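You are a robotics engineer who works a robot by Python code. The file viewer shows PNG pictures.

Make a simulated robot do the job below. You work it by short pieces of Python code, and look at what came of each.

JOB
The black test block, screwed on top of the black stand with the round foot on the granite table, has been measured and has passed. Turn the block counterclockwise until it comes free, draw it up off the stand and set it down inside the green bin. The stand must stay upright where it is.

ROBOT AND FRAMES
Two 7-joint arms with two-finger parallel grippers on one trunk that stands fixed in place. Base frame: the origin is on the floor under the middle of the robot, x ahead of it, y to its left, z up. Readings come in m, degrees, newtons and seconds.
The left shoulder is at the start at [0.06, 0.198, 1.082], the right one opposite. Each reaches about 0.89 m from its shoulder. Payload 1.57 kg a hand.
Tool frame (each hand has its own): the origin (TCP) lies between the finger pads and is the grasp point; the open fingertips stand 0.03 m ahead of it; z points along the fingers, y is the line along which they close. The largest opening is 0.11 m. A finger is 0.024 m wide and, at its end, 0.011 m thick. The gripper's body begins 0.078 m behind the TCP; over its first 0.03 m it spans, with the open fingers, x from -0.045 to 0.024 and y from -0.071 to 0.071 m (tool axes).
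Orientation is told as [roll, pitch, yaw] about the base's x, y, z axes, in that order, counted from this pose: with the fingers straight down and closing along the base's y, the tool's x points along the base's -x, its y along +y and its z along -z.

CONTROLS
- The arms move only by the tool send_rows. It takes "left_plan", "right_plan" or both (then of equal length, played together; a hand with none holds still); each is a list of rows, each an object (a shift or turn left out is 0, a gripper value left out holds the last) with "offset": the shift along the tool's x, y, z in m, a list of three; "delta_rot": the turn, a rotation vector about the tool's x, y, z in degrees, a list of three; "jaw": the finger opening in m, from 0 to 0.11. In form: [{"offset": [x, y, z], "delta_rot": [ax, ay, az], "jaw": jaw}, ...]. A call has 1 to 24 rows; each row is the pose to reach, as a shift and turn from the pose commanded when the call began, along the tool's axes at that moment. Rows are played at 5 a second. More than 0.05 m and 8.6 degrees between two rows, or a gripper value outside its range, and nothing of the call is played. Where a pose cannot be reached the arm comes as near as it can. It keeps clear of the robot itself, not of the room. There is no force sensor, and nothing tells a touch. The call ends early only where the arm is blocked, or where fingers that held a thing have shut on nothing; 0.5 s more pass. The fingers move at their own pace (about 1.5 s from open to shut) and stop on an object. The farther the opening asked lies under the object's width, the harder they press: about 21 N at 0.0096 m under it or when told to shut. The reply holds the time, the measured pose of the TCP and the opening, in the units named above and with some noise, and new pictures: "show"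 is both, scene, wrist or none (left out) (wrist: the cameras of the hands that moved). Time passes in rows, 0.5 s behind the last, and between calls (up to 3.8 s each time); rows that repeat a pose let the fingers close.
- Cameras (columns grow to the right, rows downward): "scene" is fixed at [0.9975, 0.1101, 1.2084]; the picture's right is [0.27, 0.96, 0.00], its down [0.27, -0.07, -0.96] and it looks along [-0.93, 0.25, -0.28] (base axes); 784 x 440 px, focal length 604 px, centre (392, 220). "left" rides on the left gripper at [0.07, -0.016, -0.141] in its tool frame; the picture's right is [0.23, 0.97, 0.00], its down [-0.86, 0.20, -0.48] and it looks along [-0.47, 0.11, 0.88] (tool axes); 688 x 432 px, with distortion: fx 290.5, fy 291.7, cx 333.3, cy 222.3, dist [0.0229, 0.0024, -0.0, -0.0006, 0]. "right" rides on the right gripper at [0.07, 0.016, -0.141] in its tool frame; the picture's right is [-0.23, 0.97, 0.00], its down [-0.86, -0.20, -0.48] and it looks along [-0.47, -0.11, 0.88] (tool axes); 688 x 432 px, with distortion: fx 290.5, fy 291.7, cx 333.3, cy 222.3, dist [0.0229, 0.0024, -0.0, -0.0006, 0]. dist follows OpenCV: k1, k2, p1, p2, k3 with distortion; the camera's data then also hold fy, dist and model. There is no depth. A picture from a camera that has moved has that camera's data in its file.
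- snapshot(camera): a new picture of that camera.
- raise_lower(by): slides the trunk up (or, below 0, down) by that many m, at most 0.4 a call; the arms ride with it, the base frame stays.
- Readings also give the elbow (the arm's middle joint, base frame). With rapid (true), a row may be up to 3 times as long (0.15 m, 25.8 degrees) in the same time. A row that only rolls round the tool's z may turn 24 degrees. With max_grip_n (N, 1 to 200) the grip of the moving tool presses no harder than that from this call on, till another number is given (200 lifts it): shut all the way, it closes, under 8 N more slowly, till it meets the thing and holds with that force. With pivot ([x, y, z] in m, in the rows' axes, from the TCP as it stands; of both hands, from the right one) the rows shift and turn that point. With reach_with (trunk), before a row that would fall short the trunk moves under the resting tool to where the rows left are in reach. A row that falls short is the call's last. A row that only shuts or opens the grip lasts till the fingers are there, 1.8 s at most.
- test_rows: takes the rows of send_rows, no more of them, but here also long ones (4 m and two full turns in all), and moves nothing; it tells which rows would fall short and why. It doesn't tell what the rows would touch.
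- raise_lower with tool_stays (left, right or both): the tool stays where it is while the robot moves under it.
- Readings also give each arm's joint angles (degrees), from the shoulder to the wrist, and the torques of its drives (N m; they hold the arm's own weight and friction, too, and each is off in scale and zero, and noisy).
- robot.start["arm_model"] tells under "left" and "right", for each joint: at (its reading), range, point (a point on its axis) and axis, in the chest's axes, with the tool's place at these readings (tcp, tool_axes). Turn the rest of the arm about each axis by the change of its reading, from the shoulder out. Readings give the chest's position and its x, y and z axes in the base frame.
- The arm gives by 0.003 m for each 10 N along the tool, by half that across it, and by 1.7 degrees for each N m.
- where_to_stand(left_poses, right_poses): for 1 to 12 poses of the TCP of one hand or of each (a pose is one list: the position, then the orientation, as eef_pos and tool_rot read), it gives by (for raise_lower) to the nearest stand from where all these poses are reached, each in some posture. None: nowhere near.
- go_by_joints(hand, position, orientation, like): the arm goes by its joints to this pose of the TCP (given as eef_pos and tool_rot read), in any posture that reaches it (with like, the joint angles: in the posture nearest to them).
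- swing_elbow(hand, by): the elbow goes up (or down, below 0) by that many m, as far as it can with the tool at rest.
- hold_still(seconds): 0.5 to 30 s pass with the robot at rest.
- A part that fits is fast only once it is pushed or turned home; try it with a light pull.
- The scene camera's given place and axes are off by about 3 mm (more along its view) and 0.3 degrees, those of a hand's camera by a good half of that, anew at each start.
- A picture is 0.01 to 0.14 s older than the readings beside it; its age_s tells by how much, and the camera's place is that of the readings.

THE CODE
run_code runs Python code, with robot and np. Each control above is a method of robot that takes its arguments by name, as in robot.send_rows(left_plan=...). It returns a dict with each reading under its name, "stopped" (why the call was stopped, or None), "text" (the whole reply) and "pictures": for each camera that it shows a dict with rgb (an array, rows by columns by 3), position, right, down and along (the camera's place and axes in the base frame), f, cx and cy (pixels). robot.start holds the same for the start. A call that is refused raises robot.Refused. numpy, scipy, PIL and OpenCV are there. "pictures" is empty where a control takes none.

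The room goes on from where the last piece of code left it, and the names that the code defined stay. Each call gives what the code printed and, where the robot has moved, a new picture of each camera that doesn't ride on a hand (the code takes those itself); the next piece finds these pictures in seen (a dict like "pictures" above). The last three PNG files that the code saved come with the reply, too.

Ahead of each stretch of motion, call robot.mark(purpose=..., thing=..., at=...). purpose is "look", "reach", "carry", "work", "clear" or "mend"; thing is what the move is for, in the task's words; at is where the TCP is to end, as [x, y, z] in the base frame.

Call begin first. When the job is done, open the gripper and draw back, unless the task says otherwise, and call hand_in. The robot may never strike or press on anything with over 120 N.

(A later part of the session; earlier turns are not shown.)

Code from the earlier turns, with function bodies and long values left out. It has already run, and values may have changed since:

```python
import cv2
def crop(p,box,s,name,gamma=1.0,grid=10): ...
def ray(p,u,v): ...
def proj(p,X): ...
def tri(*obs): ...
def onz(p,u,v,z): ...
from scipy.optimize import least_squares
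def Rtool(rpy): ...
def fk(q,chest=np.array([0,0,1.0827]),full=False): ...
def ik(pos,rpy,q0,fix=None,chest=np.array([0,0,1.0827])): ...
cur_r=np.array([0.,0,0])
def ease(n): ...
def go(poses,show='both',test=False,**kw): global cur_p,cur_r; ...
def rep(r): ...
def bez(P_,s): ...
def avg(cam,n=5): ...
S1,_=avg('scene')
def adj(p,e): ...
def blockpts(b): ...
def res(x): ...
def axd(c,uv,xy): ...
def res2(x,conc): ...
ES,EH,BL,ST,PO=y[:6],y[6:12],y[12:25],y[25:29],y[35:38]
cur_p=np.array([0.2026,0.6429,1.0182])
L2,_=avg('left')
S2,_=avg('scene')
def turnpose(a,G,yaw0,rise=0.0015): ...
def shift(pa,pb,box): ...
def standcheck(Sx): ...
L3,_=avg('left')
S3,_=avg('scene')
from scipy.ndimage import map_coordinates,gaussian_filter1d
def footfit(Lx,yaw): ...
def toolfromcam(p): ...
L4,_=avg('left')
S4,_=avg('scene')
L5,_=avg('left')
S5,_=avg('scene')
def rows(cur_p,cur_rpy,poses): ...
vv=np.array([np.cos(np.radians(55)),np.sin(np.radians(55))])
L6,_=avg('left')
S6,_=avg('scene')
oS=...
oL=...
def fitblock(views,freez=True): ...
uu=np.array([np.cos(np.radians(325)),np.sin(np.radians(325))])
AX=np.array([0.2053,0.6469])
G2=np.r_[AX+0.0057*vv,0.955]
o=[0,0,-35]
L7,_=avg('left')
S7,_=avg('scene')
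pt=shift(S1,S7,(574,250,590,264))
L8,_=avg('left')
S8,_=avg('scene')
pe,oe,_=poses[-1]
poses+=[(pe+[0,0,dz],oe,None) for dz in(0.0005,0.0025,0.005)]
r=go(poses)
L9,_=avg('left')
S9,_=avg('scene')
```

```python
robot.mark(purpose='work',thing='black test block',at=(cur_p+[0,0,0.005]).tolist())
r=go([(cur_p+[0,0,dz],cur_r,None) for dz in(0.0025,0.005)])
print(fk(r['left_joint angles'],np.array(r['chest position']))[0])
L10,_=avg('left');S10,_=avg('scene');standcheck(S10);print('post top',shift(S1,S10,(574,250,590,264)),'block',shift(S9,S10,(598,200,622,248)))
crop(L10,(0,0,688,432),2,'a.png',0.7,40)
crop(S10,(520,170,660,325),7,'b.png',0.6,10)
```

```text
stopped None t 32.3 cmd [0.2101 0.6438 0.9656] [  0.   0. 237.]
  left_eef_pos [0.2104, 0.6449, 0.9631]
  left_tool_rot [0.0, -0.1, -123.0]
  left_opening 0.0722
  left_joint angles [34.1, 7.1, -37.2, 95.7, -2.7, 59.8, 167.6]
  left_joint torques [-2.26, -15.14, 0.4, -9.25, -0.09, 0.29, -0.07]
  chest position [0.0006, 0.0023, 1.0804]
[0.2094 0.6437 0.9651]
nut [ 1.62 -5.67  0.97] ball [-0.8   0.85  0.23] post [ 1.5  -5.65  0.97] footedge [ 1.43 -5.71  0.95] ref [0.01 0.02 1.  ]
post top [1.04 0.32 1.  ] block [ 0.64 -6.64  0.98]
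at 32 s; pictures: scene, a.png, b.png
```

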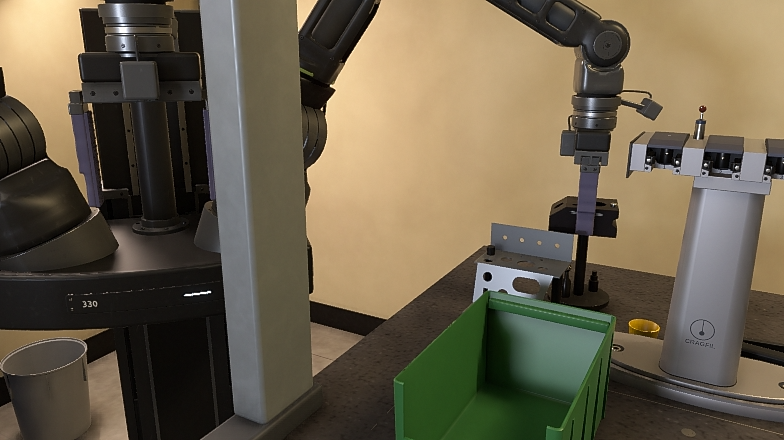

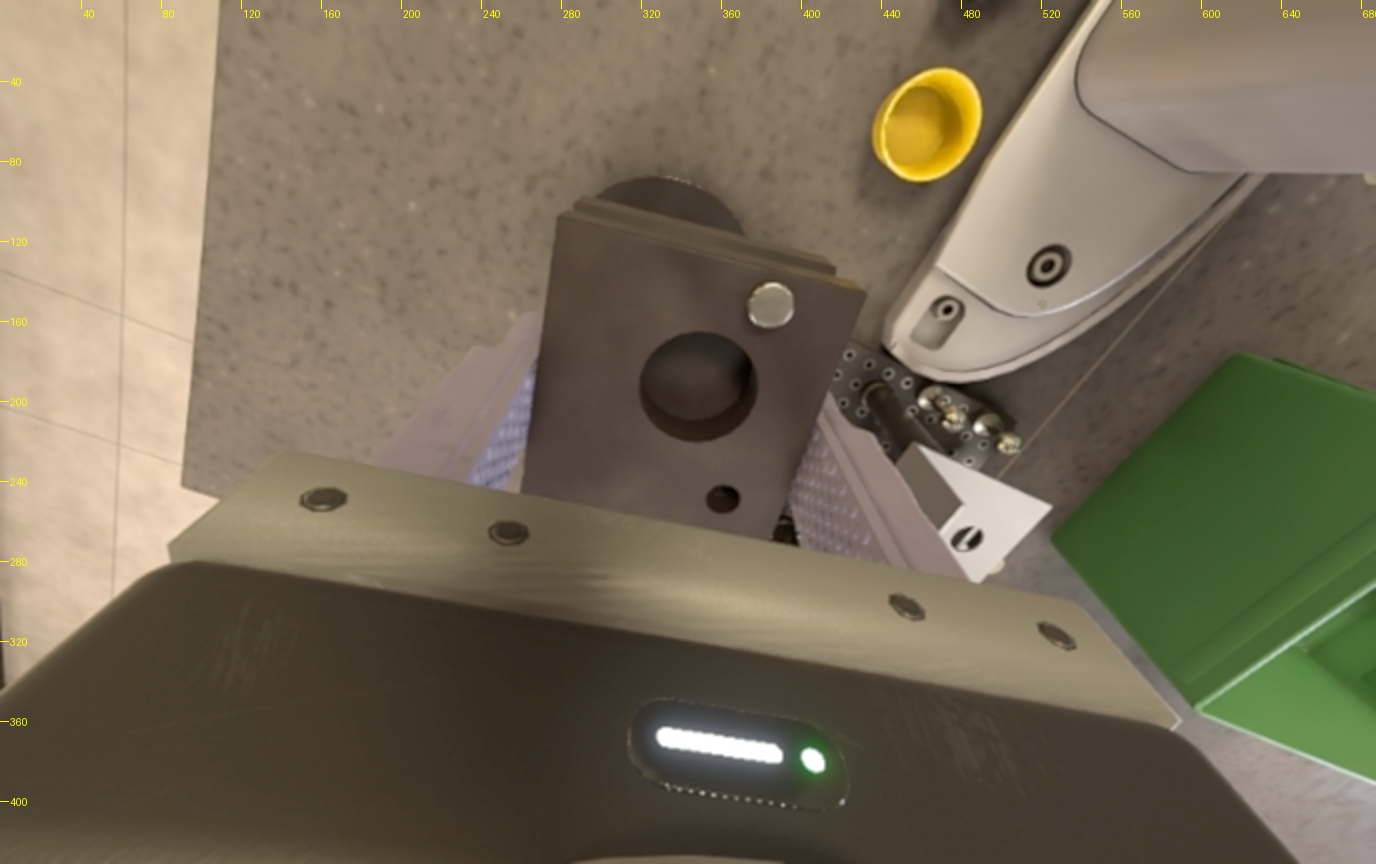

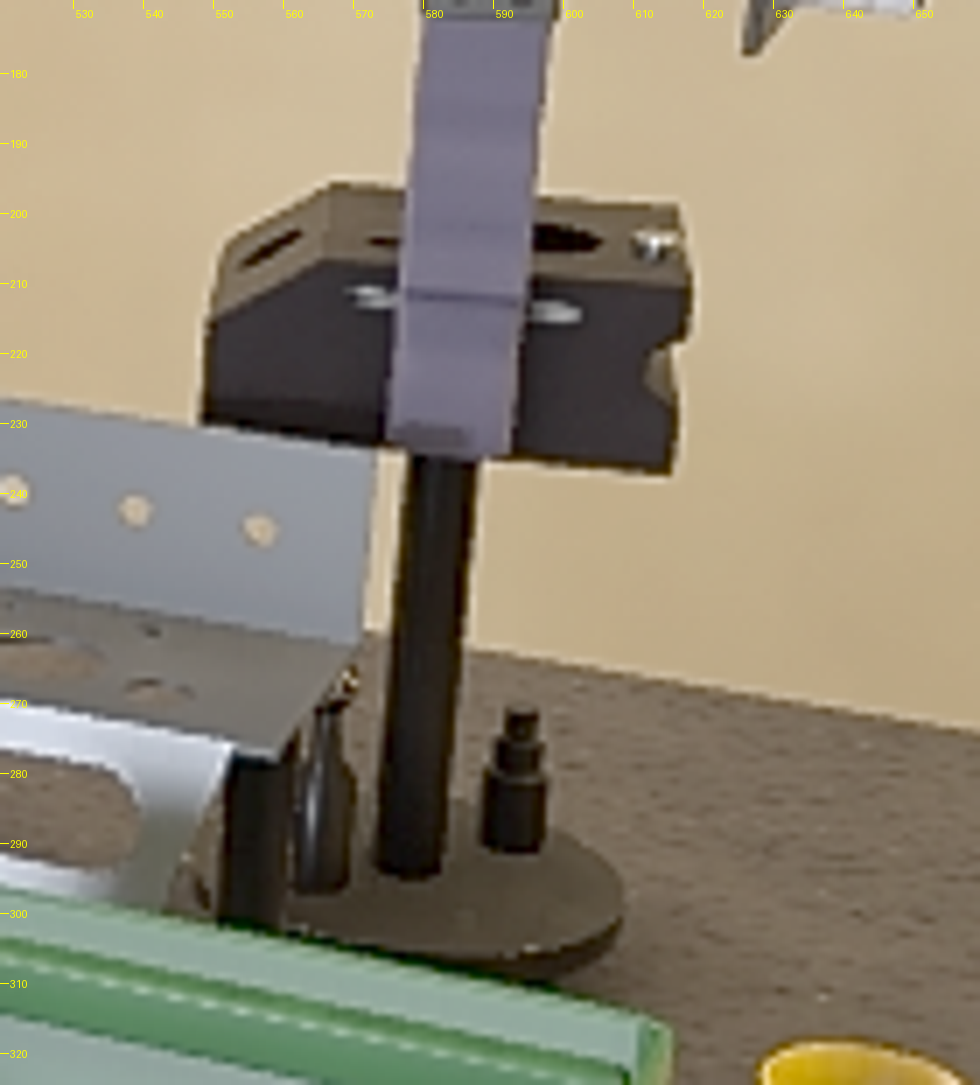

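```python
from scipy.spatial import ConvexHull
def verts(b):
    B=blockpts(b);return np.array([v for k,v in B.items() if k not in('bighole','small')])
def silfit(Sx,ang,dz0=0):
    c=adj(Sx,ES);th=np.radians(45+ang);u_=np.array([np.cos(th),np.sin(th)]);v_=np.array([-u_[1],u_[0]])
    b=BL.copy();b[:2]=AX+0.0033*u_+0.0057*v_;b[3]=th;b[2]+=dz0
    def uvs(x):
        bb=b.copy();bb[:2]+=x[0]*np.array([0.56,0.83]);bb[2]+=x[1];return np.array([proj(c,v) for v in verts(bb)])
    U=uvs([0,0]);h=ConvexHull(U).vertices;g=Sx['rgb'][...,0].astype(float);E=[]
    for i,j in zip(h,np.roll(h,-1)):
        d=U[j]-U[i];l=np.linalg.norm(d);n=np.array([d[1],-d[0]])/l
        for t in np.arange(1.5,l-1.5,0.5):
            q=U[i]+d*t/l;ss=np.arange(-3.5,3.51,0.1);pp=q+ss[:,None]*n
            pr=map_coordinates(g,[pp[:,1],pp[:,0]],order=1)
            if pr[-1]>150 and pr[0]<90:
                k=np.where(pr<(pr[-1]+pr[5])/2)[0][-1];E.append((i,j,pp[k]))
    def f(x):
        U=uvs(x);o=[]
        for i,j,q in E:
            d=U[j]-U[i];n=np.array([d[1],-d[0]])/np.linalg.norm(d);o.append((q-U[i])@n-x[2])
        return np.array(o)
    s=least_squares(f,[0,0,0],x_scale=[.001,.001,1],loss='soft_l1',f_scale=0.3);return np.round(s.x[:2]*1000,2),round(s.x[2],2),len(E),round(np.std(s.fun),2)
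for Sx,a,dz in((S1,0,0),(S2,0,0),(S3,24,0),(S4,184,0),(S5,280,.004),(S6,280,0),(S7,280,0),(S8,420,0),(S9,552,0),(S10,552,0.011)):
    print(a,dz,silfit(Sx,a,dz),shift(S1,Sx,(571,280,585,304)))
```

```text
0 0 (array([-0.44, -0.82]), np.float64(0.15), 279, np.float64(0.49)) [0. 0. 1.]
0 0 (array([-0.68, -0.83]), np.float64(0.2), 176, np.float64(0.32)) [-0.02 -0.06  1.  ]
24 0 (array([-0.75, -0.78]), np.float64(0.14), 191, np.float64(0.19)) [-0.01 -0.    1.  ]
184 0 (array([-1.31, -0.57]), np.float64(0.27), 177, np.float64(0.16)) [-0.52  0.15  0.97]
280 0.004 (array([0.06, 0.21]), np.float64(0.11), 223, np.float64(0.37)) [ 0.06 -2.17  0.99]
280 0 (array([-0.06,  0.13]), np.float64(0.12), 255, np.float64(0.31)) [0.19 0.17 0.98]
280 0 (array([-0.47,  0.12]), np.float64(0.25), 150, np.float64(0.33)) [0.21 0.14 0.97]
420 0 (array([-1.37,  0.31]), np.float64(0.16), 215, np.float64(0.93)) [-0.53  0.14  0.97]
552 0 (array([0.98, 1.01]), np.float64(0.21), 220, np.float64(0.43)) [ 0.8  -0.06  0.98]
552 0.011 (array([1.05, 0.53]), np.float64(0.21), 231, np.float64(0.44)) [ 1.5  -5.65  0.97]
at 32 s; pictures: none, as the robot has not moved
```

```python
def uv_(ang):
    th=np.radians(45+ang);u_=np.array([np.cos(th),np.sin(th)]);return u_,np.array([-u_[1],u_[0]])
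def windback(Gn,zdown,dxy=(0,0)):
    xy=cur_p[:2]+np.array(dxy);y0=cur_r[2];o=[0,0,y0];y1=y0-270
    poses=[(cur_p+(np.r_[xy,zdown]-cur_p)*s,o,None) for s in(0.35,0.7,0.9,1)]+[(np.r_[xy,zdown],o,0.11),
       (np.r_[xy,0.964],o,None),(np.r_[xy,0.983],o,None),(np.r_[xy,1.0],o,None),(np.r_[xy,1.007],[0,0,y0-3],None),(np.r_[Gn[:2],1.008],[0,0,y0-11],None)]
    ys=list(np.linspace(y0-27,y1+15,11))+[y1+4,y1]
    poses+=[(np.r_[Gn[:2],1.008],[0,0,y_],None) for y_ in ys]
    robot.mark(purpose='reach',thing='black test block',at=Gn.tolist())
    r=go(poses);print(fk(r['left_joint angles'],np.array(r['chest position']))[0]);return r
G3=np.r_[AX+0.0033*uv_(552)[0],0.957]
r=windback(G3,0.954,(-0.0006,-0.0008))
L11,_=avg('left',8);S11,_=avg('scene');standcheck(S11);print(silfit(S11,552))
crop(L11,(255,70,445,240),6,'a.png',0.7,10)
crop(S11,(520,170,660,325),7,'b.png',0.6,10)
```

```text
stopped None t 38.3 cmd [0.2035 0.6441 1.008 ] [  0.   0. -33.]
  left_eef_pos [0.2035, 0.6439, 1.0065]
  left_tool_rot [-0.1, 0.0, -33.2]
  left_opening 0.1101
  left_joint angles [40.8, 3.0, -28.7, 92.6, -6.0, 66.1, -100.9]
  left_joint torques [-0.64, -10.75, 0.61, -6.53, 0.08, 0.16, -0.15]
  chest position [0.0009, 0.0015, 1.0807]
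[0.2037 0.6437 1.0075]
nut [-0.07  0.38  0.99] ball [0.15 0.41 0.52] post [-0.23  0.17  0.98] footedge [-0.18  0.27  0.97] ref [-0. -0.  1.]
(array([-0.98,  0.51]), np.float64(0.23), 259, np.float64(0.38))
at 38 s; pictures: scene, a.png, b.png
```

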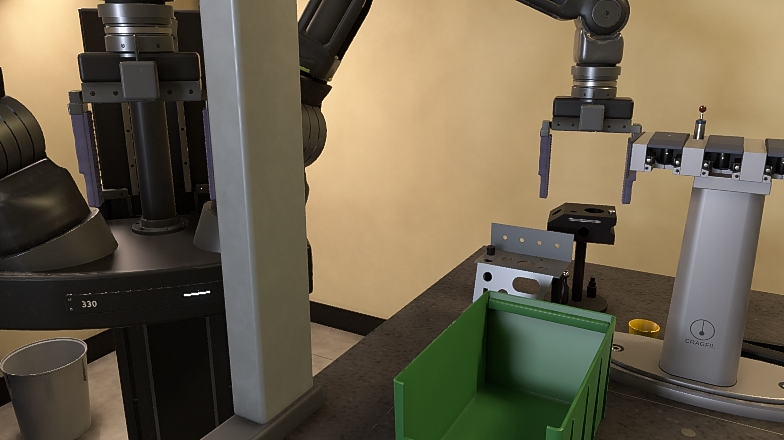

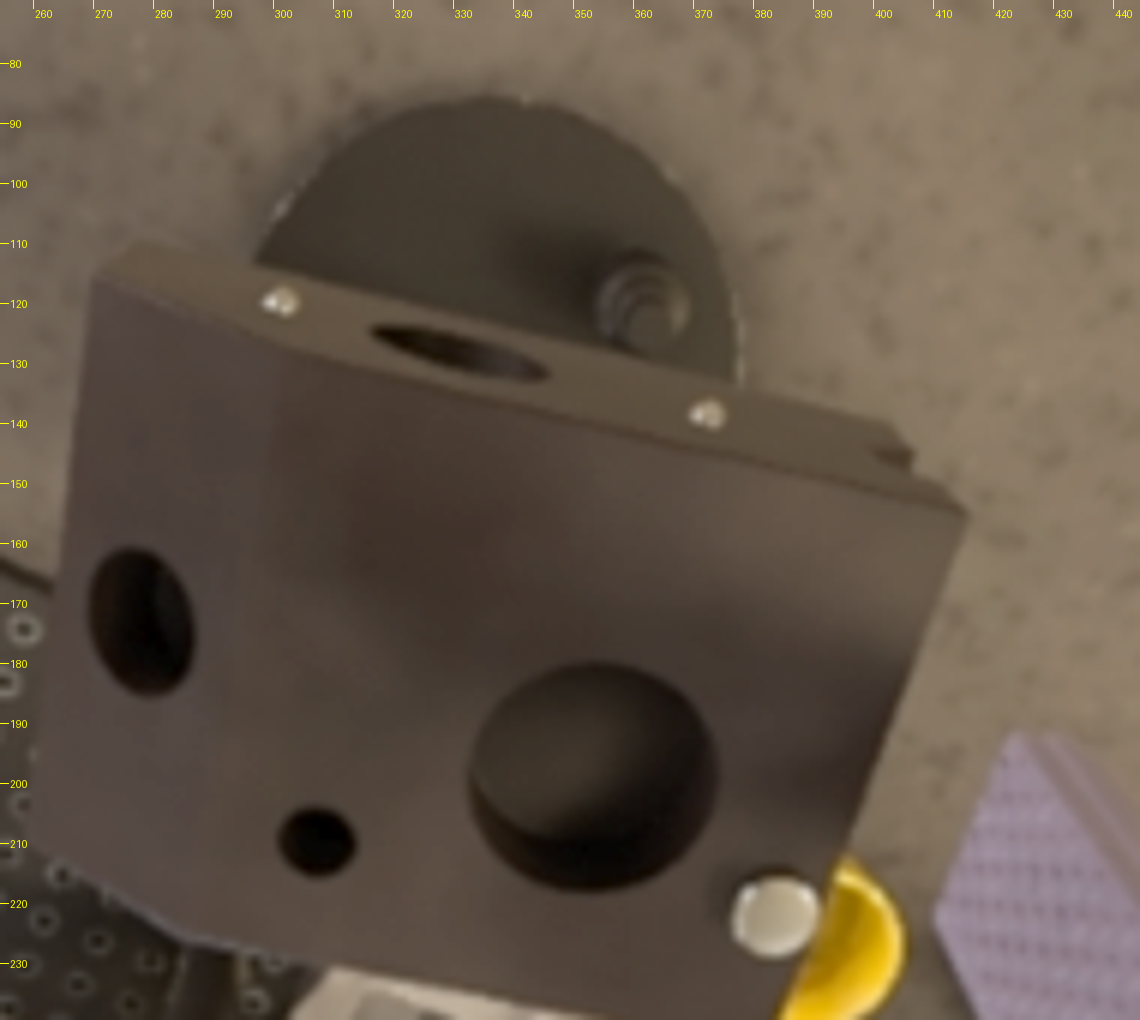

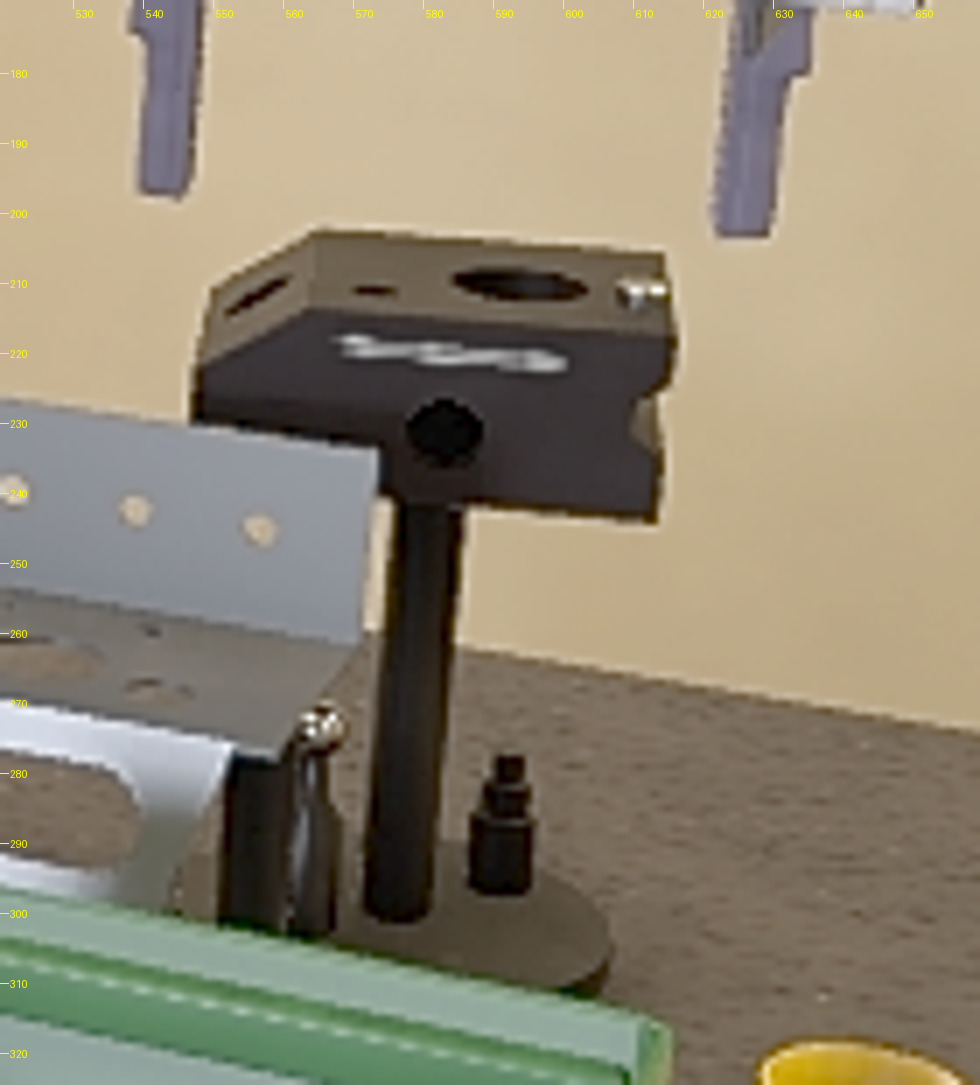

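```python
def fitblock(views,th0):
    def f(x):
        b=BL.copy();b[:4]=x;B=blockpts(b)
        return np.concatenate([proj(c,B[k])-uv for c,o_ in views for k,uv in o_.items()])
    s=least_squares(f,[0.21,0.65,0.96,np.radians(th0)],x_scale=0.001);return s.x[:3],np.degrees(s.x[3]),np.std(s.fun)
oL={'tfl':(416.3,155),'cfr':(269.5,115.3),'tbr':(284.5,225.3),'bighole':(353.3,199.5),'small':(307.3,209.8)}
oS={'tfl':(614.5,205.7),'tfr':(564.5,202.2),'tbl':(616.2,217.4),'bbl':(613.5,244.3),'cfr':(549.8,210.8),'bighole':(593.8,210),'small':(573.2,210.9)}
c,th,e=fitblock([(adj(S11,ES),oS),(adj(L11,EH),oL)],237);u_,v_=uv_(th-45)
AXn=c[:2]-0.0033*u_-0.0057*v_
print(c,th,e,AXn,footfit(L11,-33),toolfromcam(L11))
assert np.linalg.norm(AXn-AX)<0.003 and abs(th-237)<1.5
AX=AXn;G3=np.r_[AX+0.0033*u_,0.956];o=[0,0,-33]
poses=[(bez([cur_p,np.r_[G3[:2],0.995],G3],s),o,0.11) for s in ease(5)]+[(G3,o,0.08)]
robot.mark(purpose='reach',thing='black test block',at=G3.tolist())
r=go(poses)
print(fk(r['left_joint angles'],np.array(r['chest position']))[0])
L12,_=avg('left');S12,_=avg('scene');standcheck(S12);pt=shift(S1,S12,(574,250,590,264));print('post top',pt)
if not r['stopped'] and 0.095<r['left_opening']<0.101 and abs(pt[0])<1.5:
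    robot.mark(purpose='work',thing='black test block',at=turnpose(140,G3,-33,0.0012)[0].tolist())
    r=go([turnpose(a,G3,-33,0.0012) for a in np.linspace(4,140,17)])
    print(fk(r['left_joint angles'],np.array(r['chest position']))[0])
L13,_=avg('left');S13,_=avg('scene');standcheck(S13);print(silfit(S13,692))
crop(L13,(0,0,688,432),2,'a.png',0.7,40)
crop(S13,(520,170,660,325),7,'b.png',0.6,10)
```

```text
[0.21   0.639  0.9613] 237.15022294331376 0.407175348730432 [0.207  0.6449] (array([0.2063, 0.6453]), np.float64(0.0011357762661083437)) (array([0.2043, 0.6436, 1.0068]), array([  0.0693,  -0.0898, -33.1849]))
stopped None t 40.3 cmd [0.2052 0.6421 0.956 ] [  0.   0. -33.]
  left_eef_pos [0.2053, 0.6419, 0.9543]
  left_tool_rot [-0.2, -0.1, -33.0]
  left_opening 0.099
  left_joint angles [42.0, 7.0, -29.2, 96.9, -3.7, 58.3, -102.1]
  left_joint torques [-1.51, -12.35, 0.49, -6.62, -0.07, -0.45, -0.05]
  chest position [0.0008, 0.0014, 1.0807]
[0.2061 0.6414 0.9552]
nut [-0.08  0.36  0.99] ball [0.15 0.44 0.53] post [-0.24  0.22  0.98] footedge [-0.16  0.28  0.97] ref [0. 0. 1.]
post top [-0.17 -0.18  0.99]
stopped None t 44.1 cmd [0.2102 0.6459 0.9565] [  0.   0. 107.]
  left_eef_pos [0.2105, 0.6446, 0.9549]
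  left_tool_rot [0.0, 0.1, 107.4]
  left_opening 0.099
  left_joint angles [31.7, 8.5, -40.7, 96.2, -0.9, 58.4, 36.6]
  left_joint torques [-2.17, -11.29, 0.27, -7.94, 0.1, -0.33, -0.1]
  chest position [0.0008, 0.0014, 1.0806]
[0.2091 0.6437 0.9554]
nut [-4.28  0.09  0.89] ball [-1.35  2.04  0.56] post [-16.16  -3.14   0.38] footedge [-2.51  0.7   0.92] ref [-0.01  0.    1.  ]
(array([-2.95,  0.63]), np.float64(0.27), 231, np.float64(0.95))
at 44 s; pictures: scene, a.png, b.png
```

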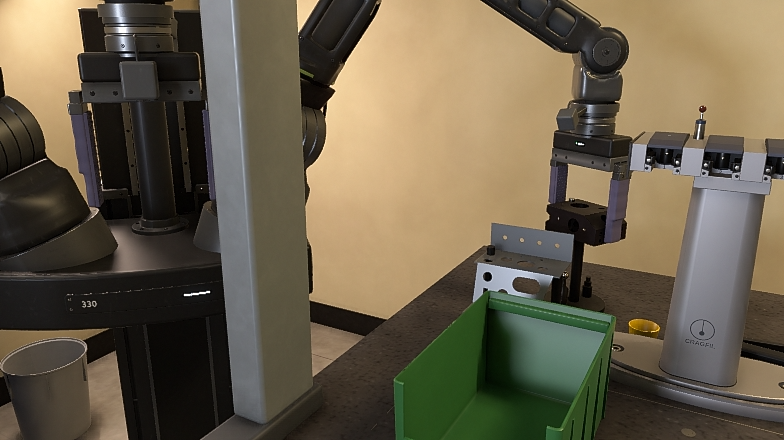

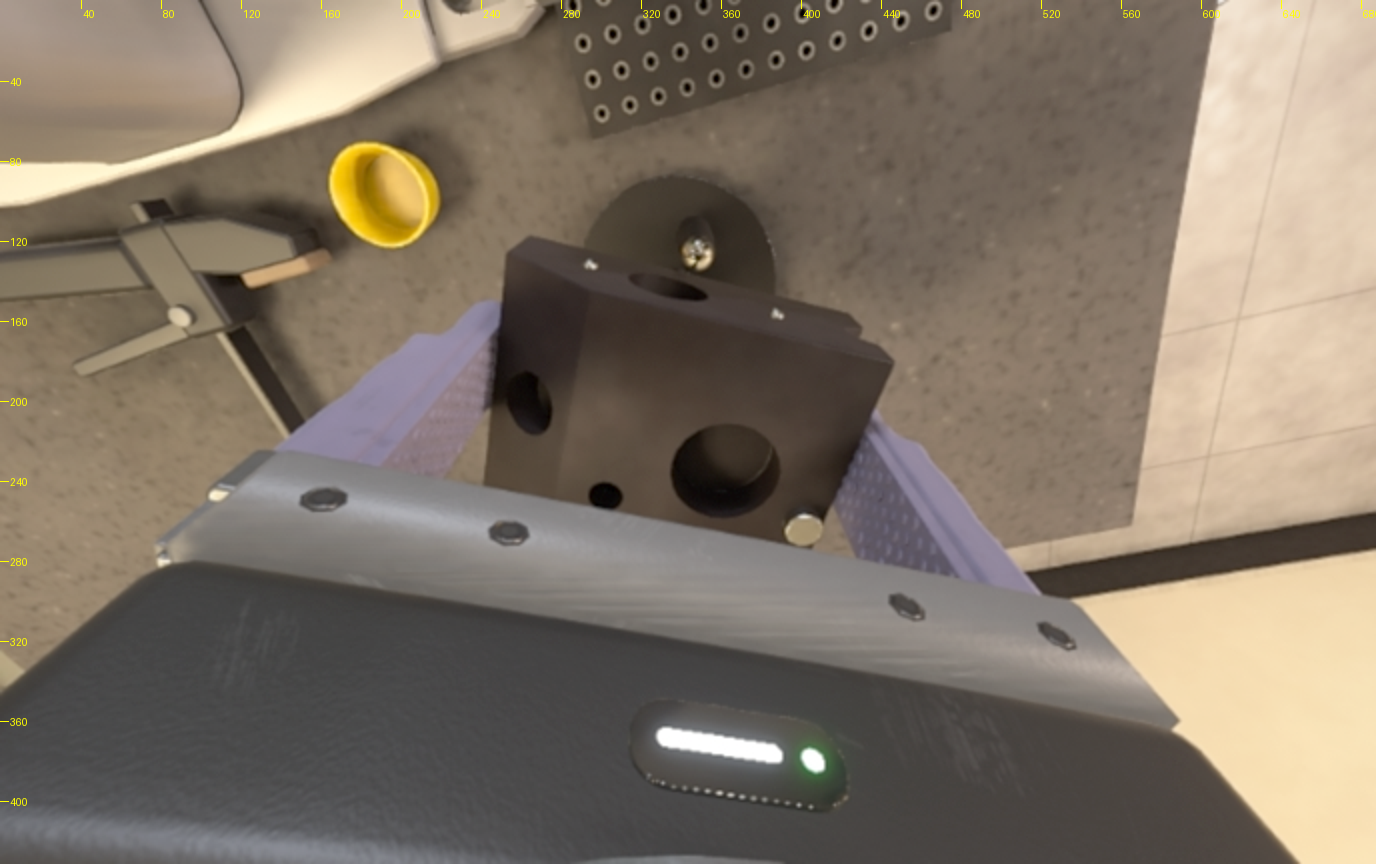

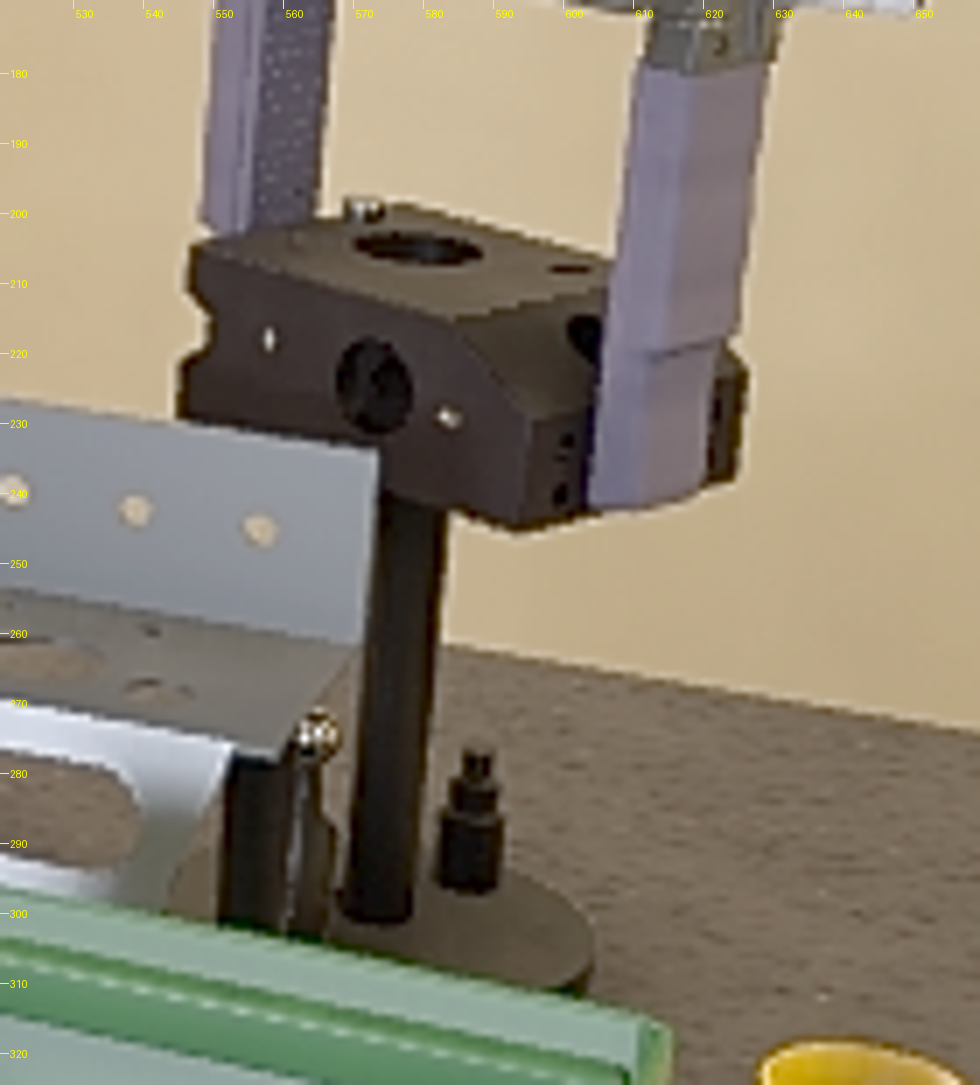

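```python
def foot_tool(Lx):
    q=dict(L12);q['rgb']=Lx['rgb'];c,sd=footfit(q,-33);t,rp=toolfromcam(L12)
    return np.round((Rtool(rp).T@np.r_[c-t[:2],0])[:2]*1000,2),round(sd*1000,2)
for n,Lx in(('2',L2),('3',L3),('4',L4),('5',L5),('7',L7),('8',L8),('9',L9),('10',L10),('12',L12),('13',L13)): print(n,foot_tool(Lx),toolfromcam(Lx))
print(footfit(L12,-33),footfit(L13,107))
def stand2(Sx):
    out=[]
    A=cv2.cvtColor(S1['rgb'],cv2.COLOR_RGB2GRAY);B=cv2.cvtColor(Sx['rgb'],cv2.COLOR_RGB2GRAY)
    for n,(x0,y0,x1,y1) in(('nut',(585,275,598,299)),('post',(570,284,584,304)),('foot',(597,296,611,309))):
        up=lambda a:cv2.resize(a,None,fx=8,fy=8,interpolation=cv2.INTER_CUBIC)
        m=cv2.matchTemplate(up(B[y0-12:y1+5,x0-8:x1+8]),up(A[y0:y1,x0:x1]),cv2.TM_CCOEFF_NORMED);_,mx,_,loc=cv2.minMaxLoc(m)
        out.append((n,loc[0]/8-8,loc[1]/8-12,round(mx,2)))
    print(out);return out
stand2(S12);stand2(S13);stand2(S10)
crop(L12,(230,75,460,280),5,'a.png',0.7,10)
crop(L13,(230,75,460,280),5,'b.png',0.7,10)
```

```text
2 (array([-0.52, -3.88]), np.float64(0.19)) (array([0.2069, 0.6475, 0.9508]), array([  0.1505,   0.2339, -45.1036]))
3 (array([-0.34, -3.29]), np.float64(0.94)) (array([0.2066, 0.648 , 0.9504]), array([  0.1016,   0.2337, -21.1064]))
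4 (array([-0.59, -3.76]), np.float64(1.39)) (array([0.206 , 0.6448, 0.9525]), array([  0.2436,   0.0417, 138.8862]))
5 (array([-0.92, -3.14]), np.float64(0.45)) (array([0.2072, 0.6478, 0.956 ]), array([   0.3026,   -0.1319, -124.9724]))
7 (array([-0.43, -5.2 ]), np.float64(3.44)) (array([0.2088, 0.6519, 0.9522]), array([  0.1382,   0.1038, -34.8714]))
8 (array([-0.42, -5.21]), np.float64(1.97)) (array([0.2032, 0.6441, 0.9518]), array([  0.1678,   0.0807, 105.0964]))
9 (array([-0.95, -5.05]), np.float64(1.72)) (array([0.2134, 0.6469, 0.9539]), array([   0.2019,   -0.1842, -122.8996]))
10 (array([-0.98, -4.91]), np.float64(3.65)) (array([0.2119, 0.6472, 0.9631]), array([   0.1183,   -0.0598, -123.0756]))
12 (array([2.2 , 2.93]), np.float64(1.23)) (array([0.2057, 0.6411, 0.9545]), array([ -0.1688,  -0.1425, -32.8892]))
13 (array([1.4 , 2.97]), np.float64(0.39)) (array([0.2136, 0.6436, 0.9545]), array([  0.0928,   0.2132, 107.4055]))
(array([0.2055, 0.6448]), np.float64(0.0012279196781161887)) (array([0.2108, 0.6402]), np.float64(0.00034522853098506386))
[('nut', 0.0, 0.25, 0.98), ('post', -0.125, 0.25, 0.98), ('foot', -0.125, 0.125, 0.96)]
[('nut', -4.5, 0.0, 0.96), ('post', -2.5, 0.625, 0.91), ('foot', -2.75, 1.0, 0.87)]
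[('nut', 1.625, -5.75, 0.97), ('post', 1.5, -5.75, 0.96), ('foot', 1.625, -5.75, 0.94)]
at 44 s; pictures: a.png, b.png
```

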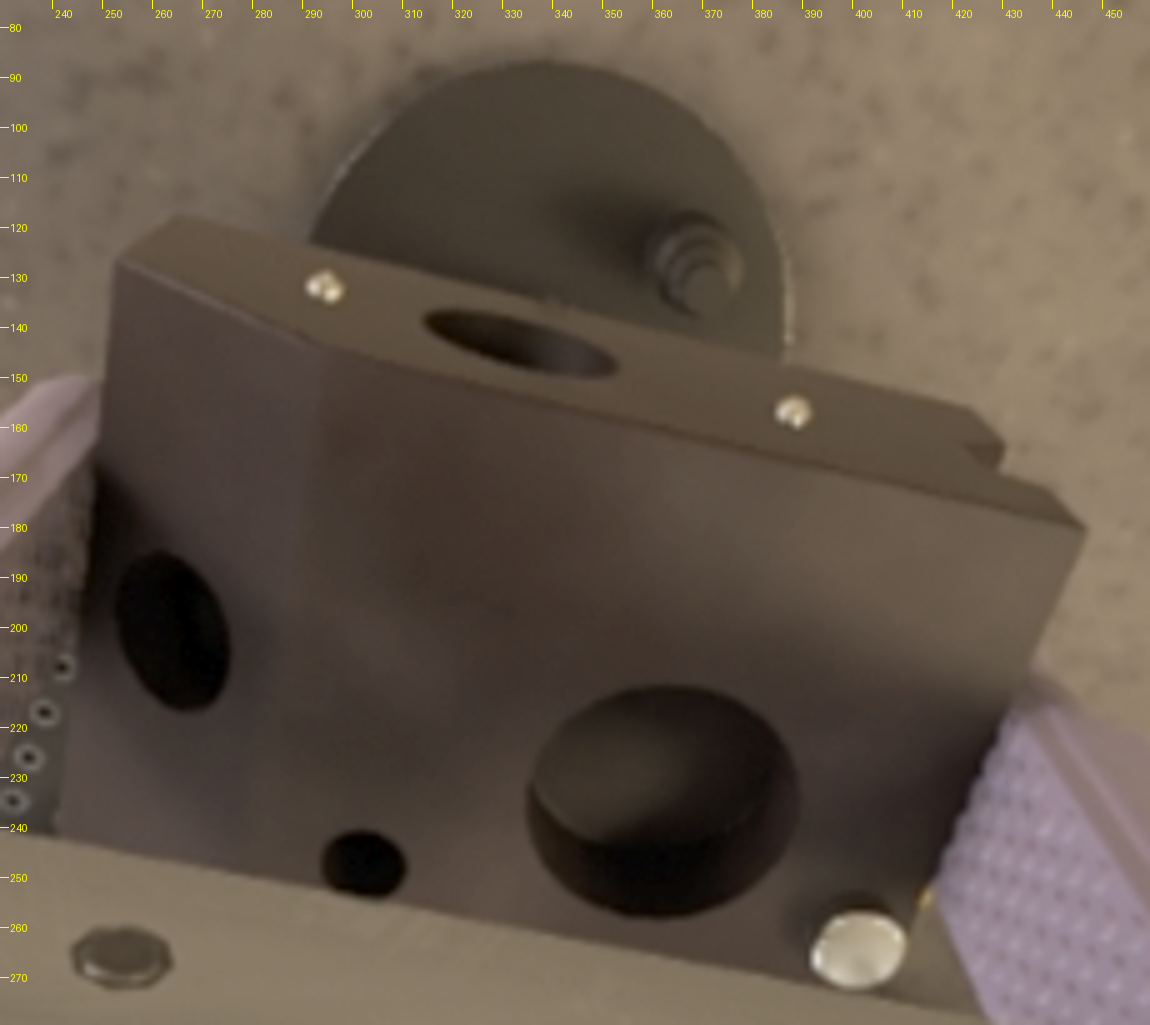

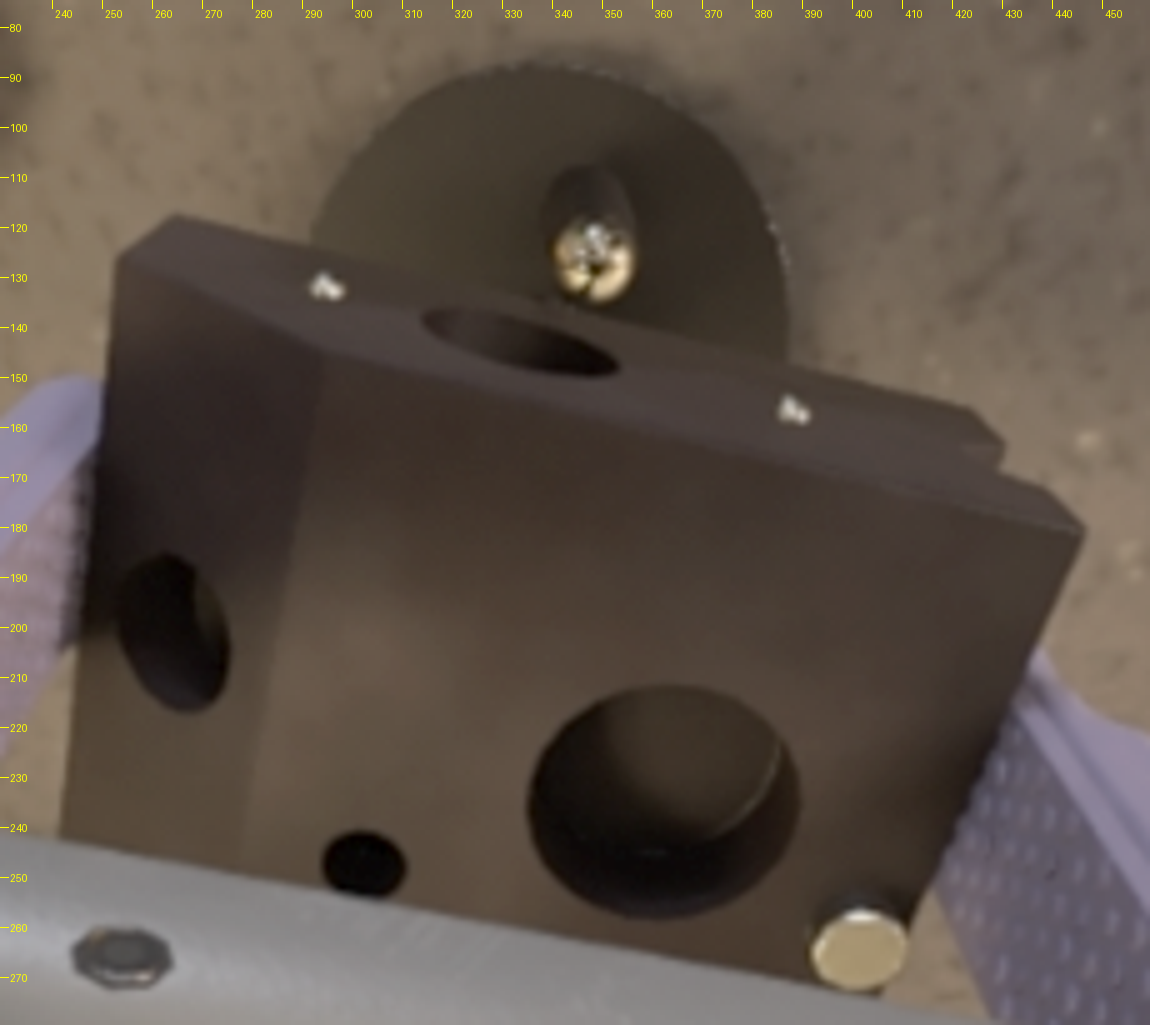

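```python
AX0=np.array([0.2050,0.6466])
AX=(cur_p+Rtool(cur_r)@np.array([0.0022,0.003,0]))[:2];print(AX)
Gc=cur_p.copy();y0=cur_r[2]
robot.mark(purpose='work',thing='black test block',at=(turnpose(131,Gc,y0,0.0012)[0]+[0,0,0.006]).tolist())
r=go([turnpose(a,Gc,y0,0.0012) for a in(6,14,22)])
S14,_=avg('scene');o14=stand2(S14)
if abs((o14[0][1]-o14[1][1])+2.0)<1.0:
    poses=[turnpose(a,Gc,y0,0.0012) for a in np.linspace(22,131,14)[1:]]
    pe,oe,_=poses[-1]
    poses+=[(pe+[0,0,dz],oe,None) for dz in(0.0005,0.0035,0.006)]
    r=go(poses)
    print(fk(r['left_joint angles'],np.array(r['chest position']))[0])
L15,_=avg('left');S15,_=avg('scene');stand2(S15);print(silfit(S15,823,0.004))
crop(L15,(0,0,688,432),2,'a.png',0.7,40)
crop(S15,(520,170,660,325),7,'b.png',0.6,10)
```

```text
[0.208  0.6429]
stopped None t 45.1 cmd [0.2089 0.6465 0.9565] [  0.   0. 129.]
  left_eef_pos [0.2087, 0.6467, 0.9547]
  left_tool_rot [-0.1, 0.2, 129.1]
  left_opening 0.099
  left_joint angles [30.0, 8.8, -43.0, 96.1, -0.1, 58.3, 57.6]
  left_joint torques [-1.77, -11.02, -0.14, -7.68, -0.06, -1.03, -0.06]
  chest position [0.0008, 0.001, 1.0807]
[('nut', -4.375, 0.125, 0.94), ('post', -2.25, 0.5, 0.9), ('foot', -2.5, 1.25, 0.88)]
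stopped None t 48.7 cmd [0.2042 0.6426 0.9629] [  0.   0. 238.]
  left_eef_pos [0.2049, 0.6421, 0.9584]
  left_tool_rot [-0.1, -0.3, -122.0]
  left_opening 0.099
  left_joint angles [21.5, 8.9, -52.3, 97.0, 1.0, 58.5, 165.4]
  left_joint torques [-2.47, -13.15, -0.18, -10.31, -0.02, 0.19, -0.12]
  chest position [0.0014, 0.002, 1.0809]
[0.205  0.6415 0.9583]
[('nut', -3.75, -1.0, 0.88), ('post', -1.125, -0.625, 0.85), ('foot', -1.0, 0.125, 0.92)]
(array([-0.29, -0.46]), np.float64(0.1), 199, np.float64(0.27))
at 49 s; pictures: scene, a.png, b.png
```

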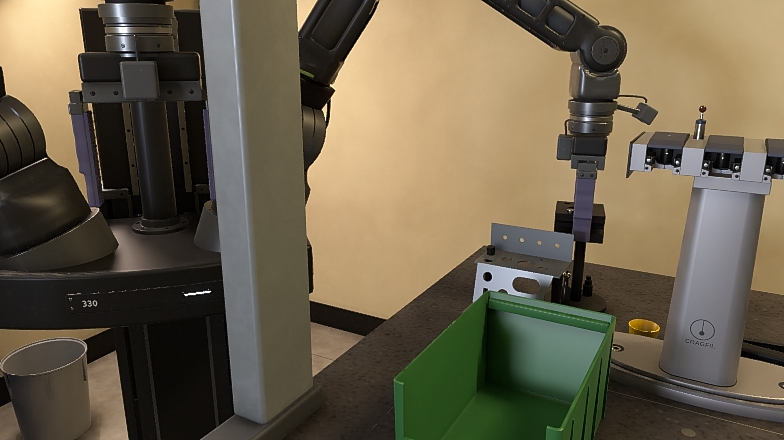

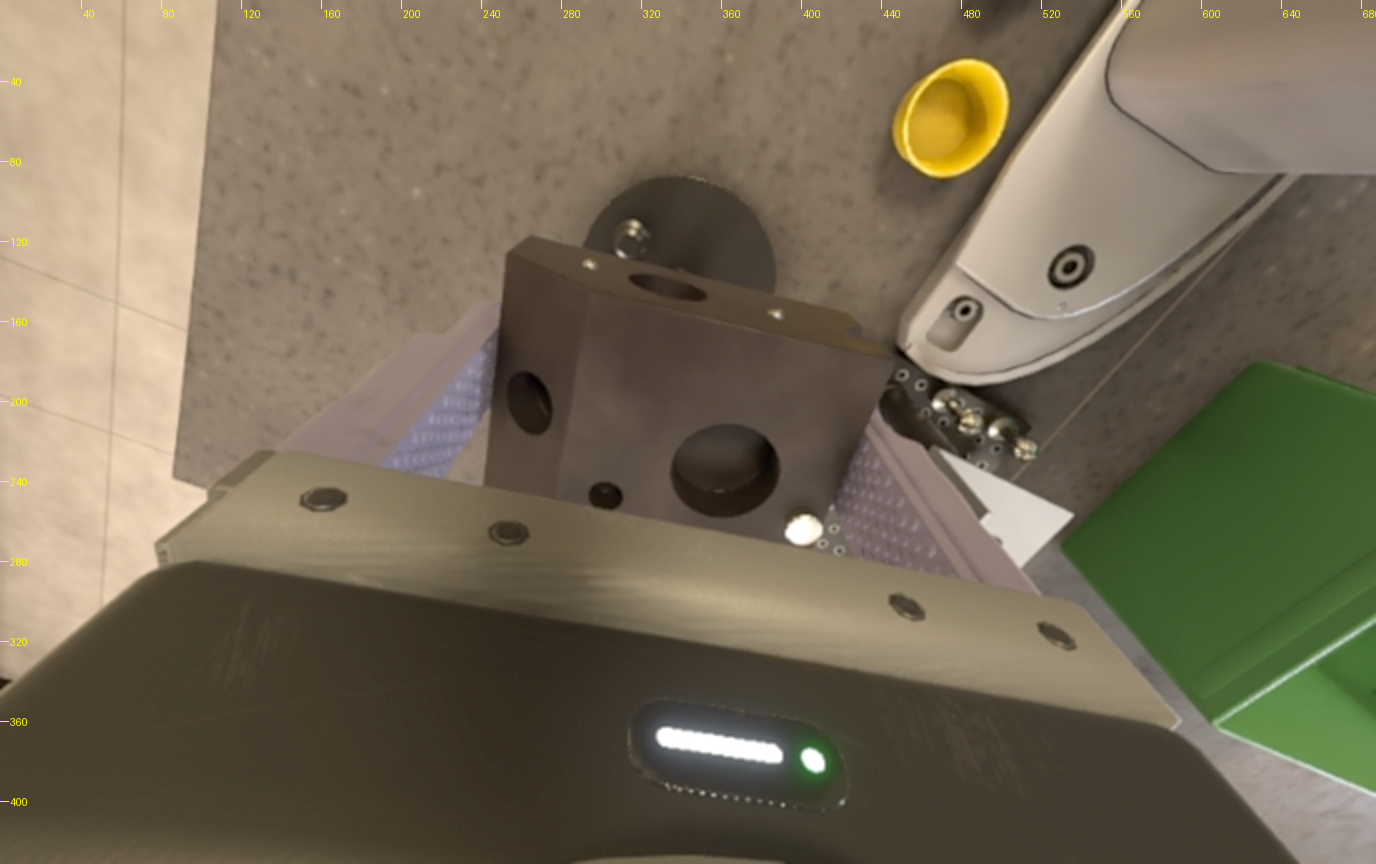

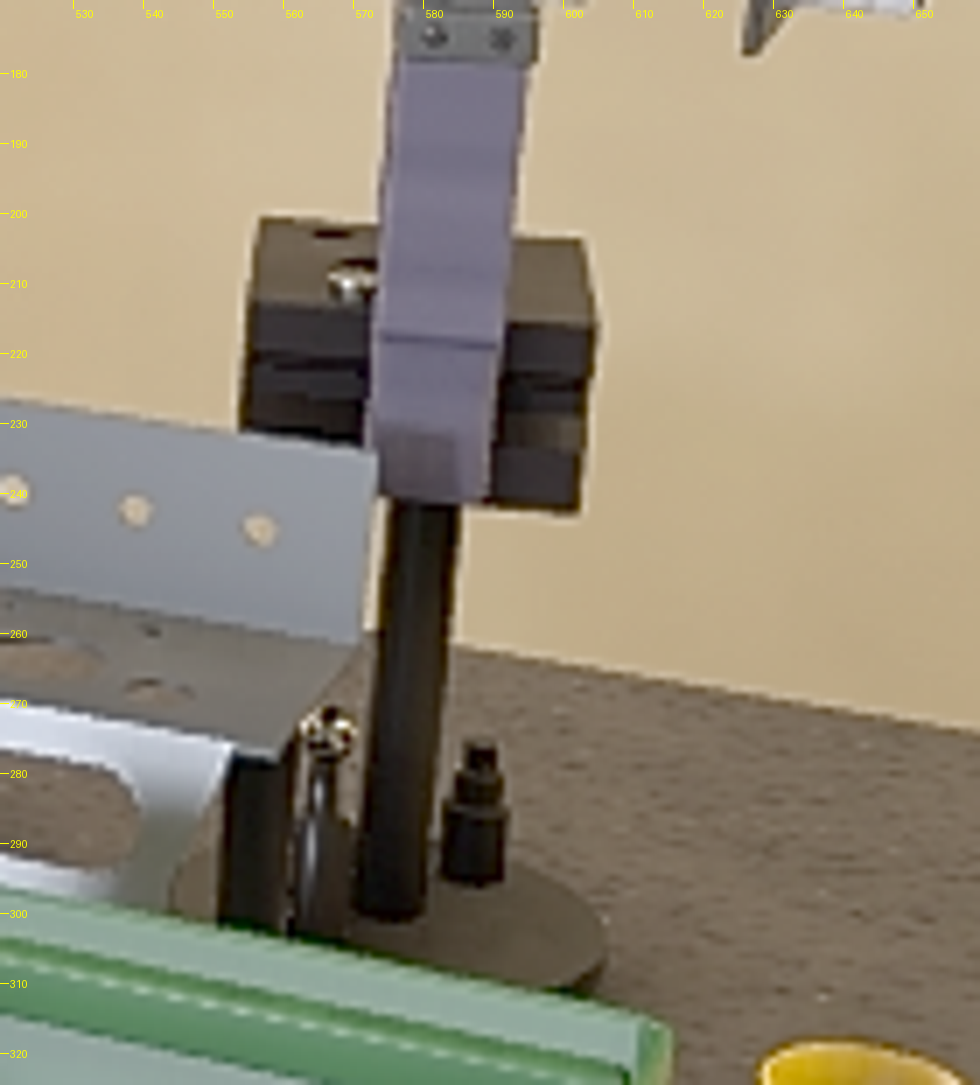

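```python
def postbase(Sx):
    g=Sx['rgb'].astype(float).mean(2)
    return g
def stand_app(Sx,init):
    A=cv2.cvtColor(S1['rgb'],cv2.COLOR_RGB2GRAY).astype(float);B=cv2.cvtColor(Sx['rgb'],cv2.COLOR_RGB2GRAY).astype(float)
    vv_,uu_=np.mgrid[294:304,573:583]
    def f(x): return (map_coordinates(B,[vv_+x[1],uu_+x[0]],order=3)*x[2]+x[3]-A[vv_,uu_]).ravel()
    s=least_squares(f,[init[0],init[1],1,0]);c=adj(S1,ES);p0=np.r_[AX0,0.807]
    J=np.array([proj(c,p0+[0.00056,0.00083,0])-proj(c,p0),proj(c,p0+[0,0,0.001])-proj(c,p0)]).T
    return np.linalg.solve(J,s.x[:2])
import io,contextlib
def rel(Sx,a,dz):
    global AX
    keep=AX;AX=AX0
    with contextlib.redirect_stdout(io.StringIO()): o=stand2(Sx)
    st=stand_app(Sx,o[1][1:3]);b=silfit(Sx,a,dz)[0]+[0,dz*1000];AX=keep
    print(a,'block',b,'stand',np.round(st,2),'rel',np.round(b-st,2))
for Sx,a,dz in((S2,0,0),(S3,24,0),(S4,184,0),(S5,280,.004),(S6,280,0),(S8,420,0),(S9,552,0),(S10,552,0.011),(S11,552,0),(S12,552,0),(S13,692,0),(S14,714,0),(S15,823,0.003)): rel(Sx,a,dz)
print(foot_tool(L15))
```

```text
0 block [-0.26 -0.85] stand [ 0.   -0.03] rel [-0.26 -0.82]
24 block [-0.36 -0.81] stand [ 0.06 -0.04] rel [-0.42 -0.77]
184 block [-0.92 -0.6 ] stand [-0.98 -0.7 ] rel [0.06 0.1 ]
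280 block [0.48 4.2 ] stand [-0.36  4.05] rel [0.84 0.15]
280 block [0.34 0.11] stand [ 0.22 -0.24] rel [0.12 0.35]
420 block [-0.95  0.29] stand [-0.86 -0.58] rel [-0.09  0.87]
552 block [1.4  1.01] stand [ 1.   -0.28] rel [0.4  1.29]
552 block [ 1.47 11.52] stand [ 1.49 10.2 ] rel [-0.02  1.32]
552 block [-0.56  0.48] stand [-0.22 -0.87] rel [-0.34  1.35]
552 block [-0.33  0.48] stand [-0.21 -0.87] rel [-0.12  1.35]
692 block [-3.2  -0.09] stand [-4.24 -2.35] rel [1.04 2.26]
714 block [ 0.72 -0.17] stand [-3.64 -2.59] rel [4.36 2.42]
823 block [-1.73  2.23] stand [-1.64 -1.07] rel [-0.09  3.3 ]
(array([1.5 , 3.47]), np.float64(0.45))
at 49 s; pictures: none, as the robot has not moved
```

```python
robot.mark(purpose='work',thing='black test block',at=(cur_p+[0,0,0.004]).tolist())
r=go([(cur_p+[0,0,dz],cur_r,None) for dz in(0.002,0.004)])
print(fk(r['left_joint angles'],np.array(r['chest position']))[0])
L16,_=avg('left');S16,_=avg('scene');stand2(S16);rel(S16,823,0.008);print(foot_tool(L16))
crop(L16,(0,0,688,432),2,'a.png',0.7,40)
crop(S16,(520,170,660,325),7,'b.png',0.6,10)
```

```text
stopped None t 49.6 cmd [0.2042 0.6426 0.9669] [  0.   0. 238.]
  left_eef_pos [0.2056, 0.6417, 0.9657]
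  left_tool_rot [-0.2, -0.3, -122.0]
  left_opening 0.099
  left_joint angles [20.8, 8.0, -52.4, 96.4, 0.0, 59.6, 166.2]
  left_joint torques [-1.96, -11.85, -0.37, -9.59, -0.07, 0.26, -0.08]
  chest position [0.0015, 0.002, 1.0809]
[0.2057 0.642  0.9666]
[('nut', -2.875, -6.0, 0.87), ('post', -0.125, -5.875, 0.88), ('foot', 0.0, -4.75, 0.93)]
823 block [-1.28 11.07] stand [-0.98  7.79] rel [-0.3   3.28]
(array([1.35, 3.41]), np.float64(0.41))
at 50 s; pictures: scene, a.png, b.png
```

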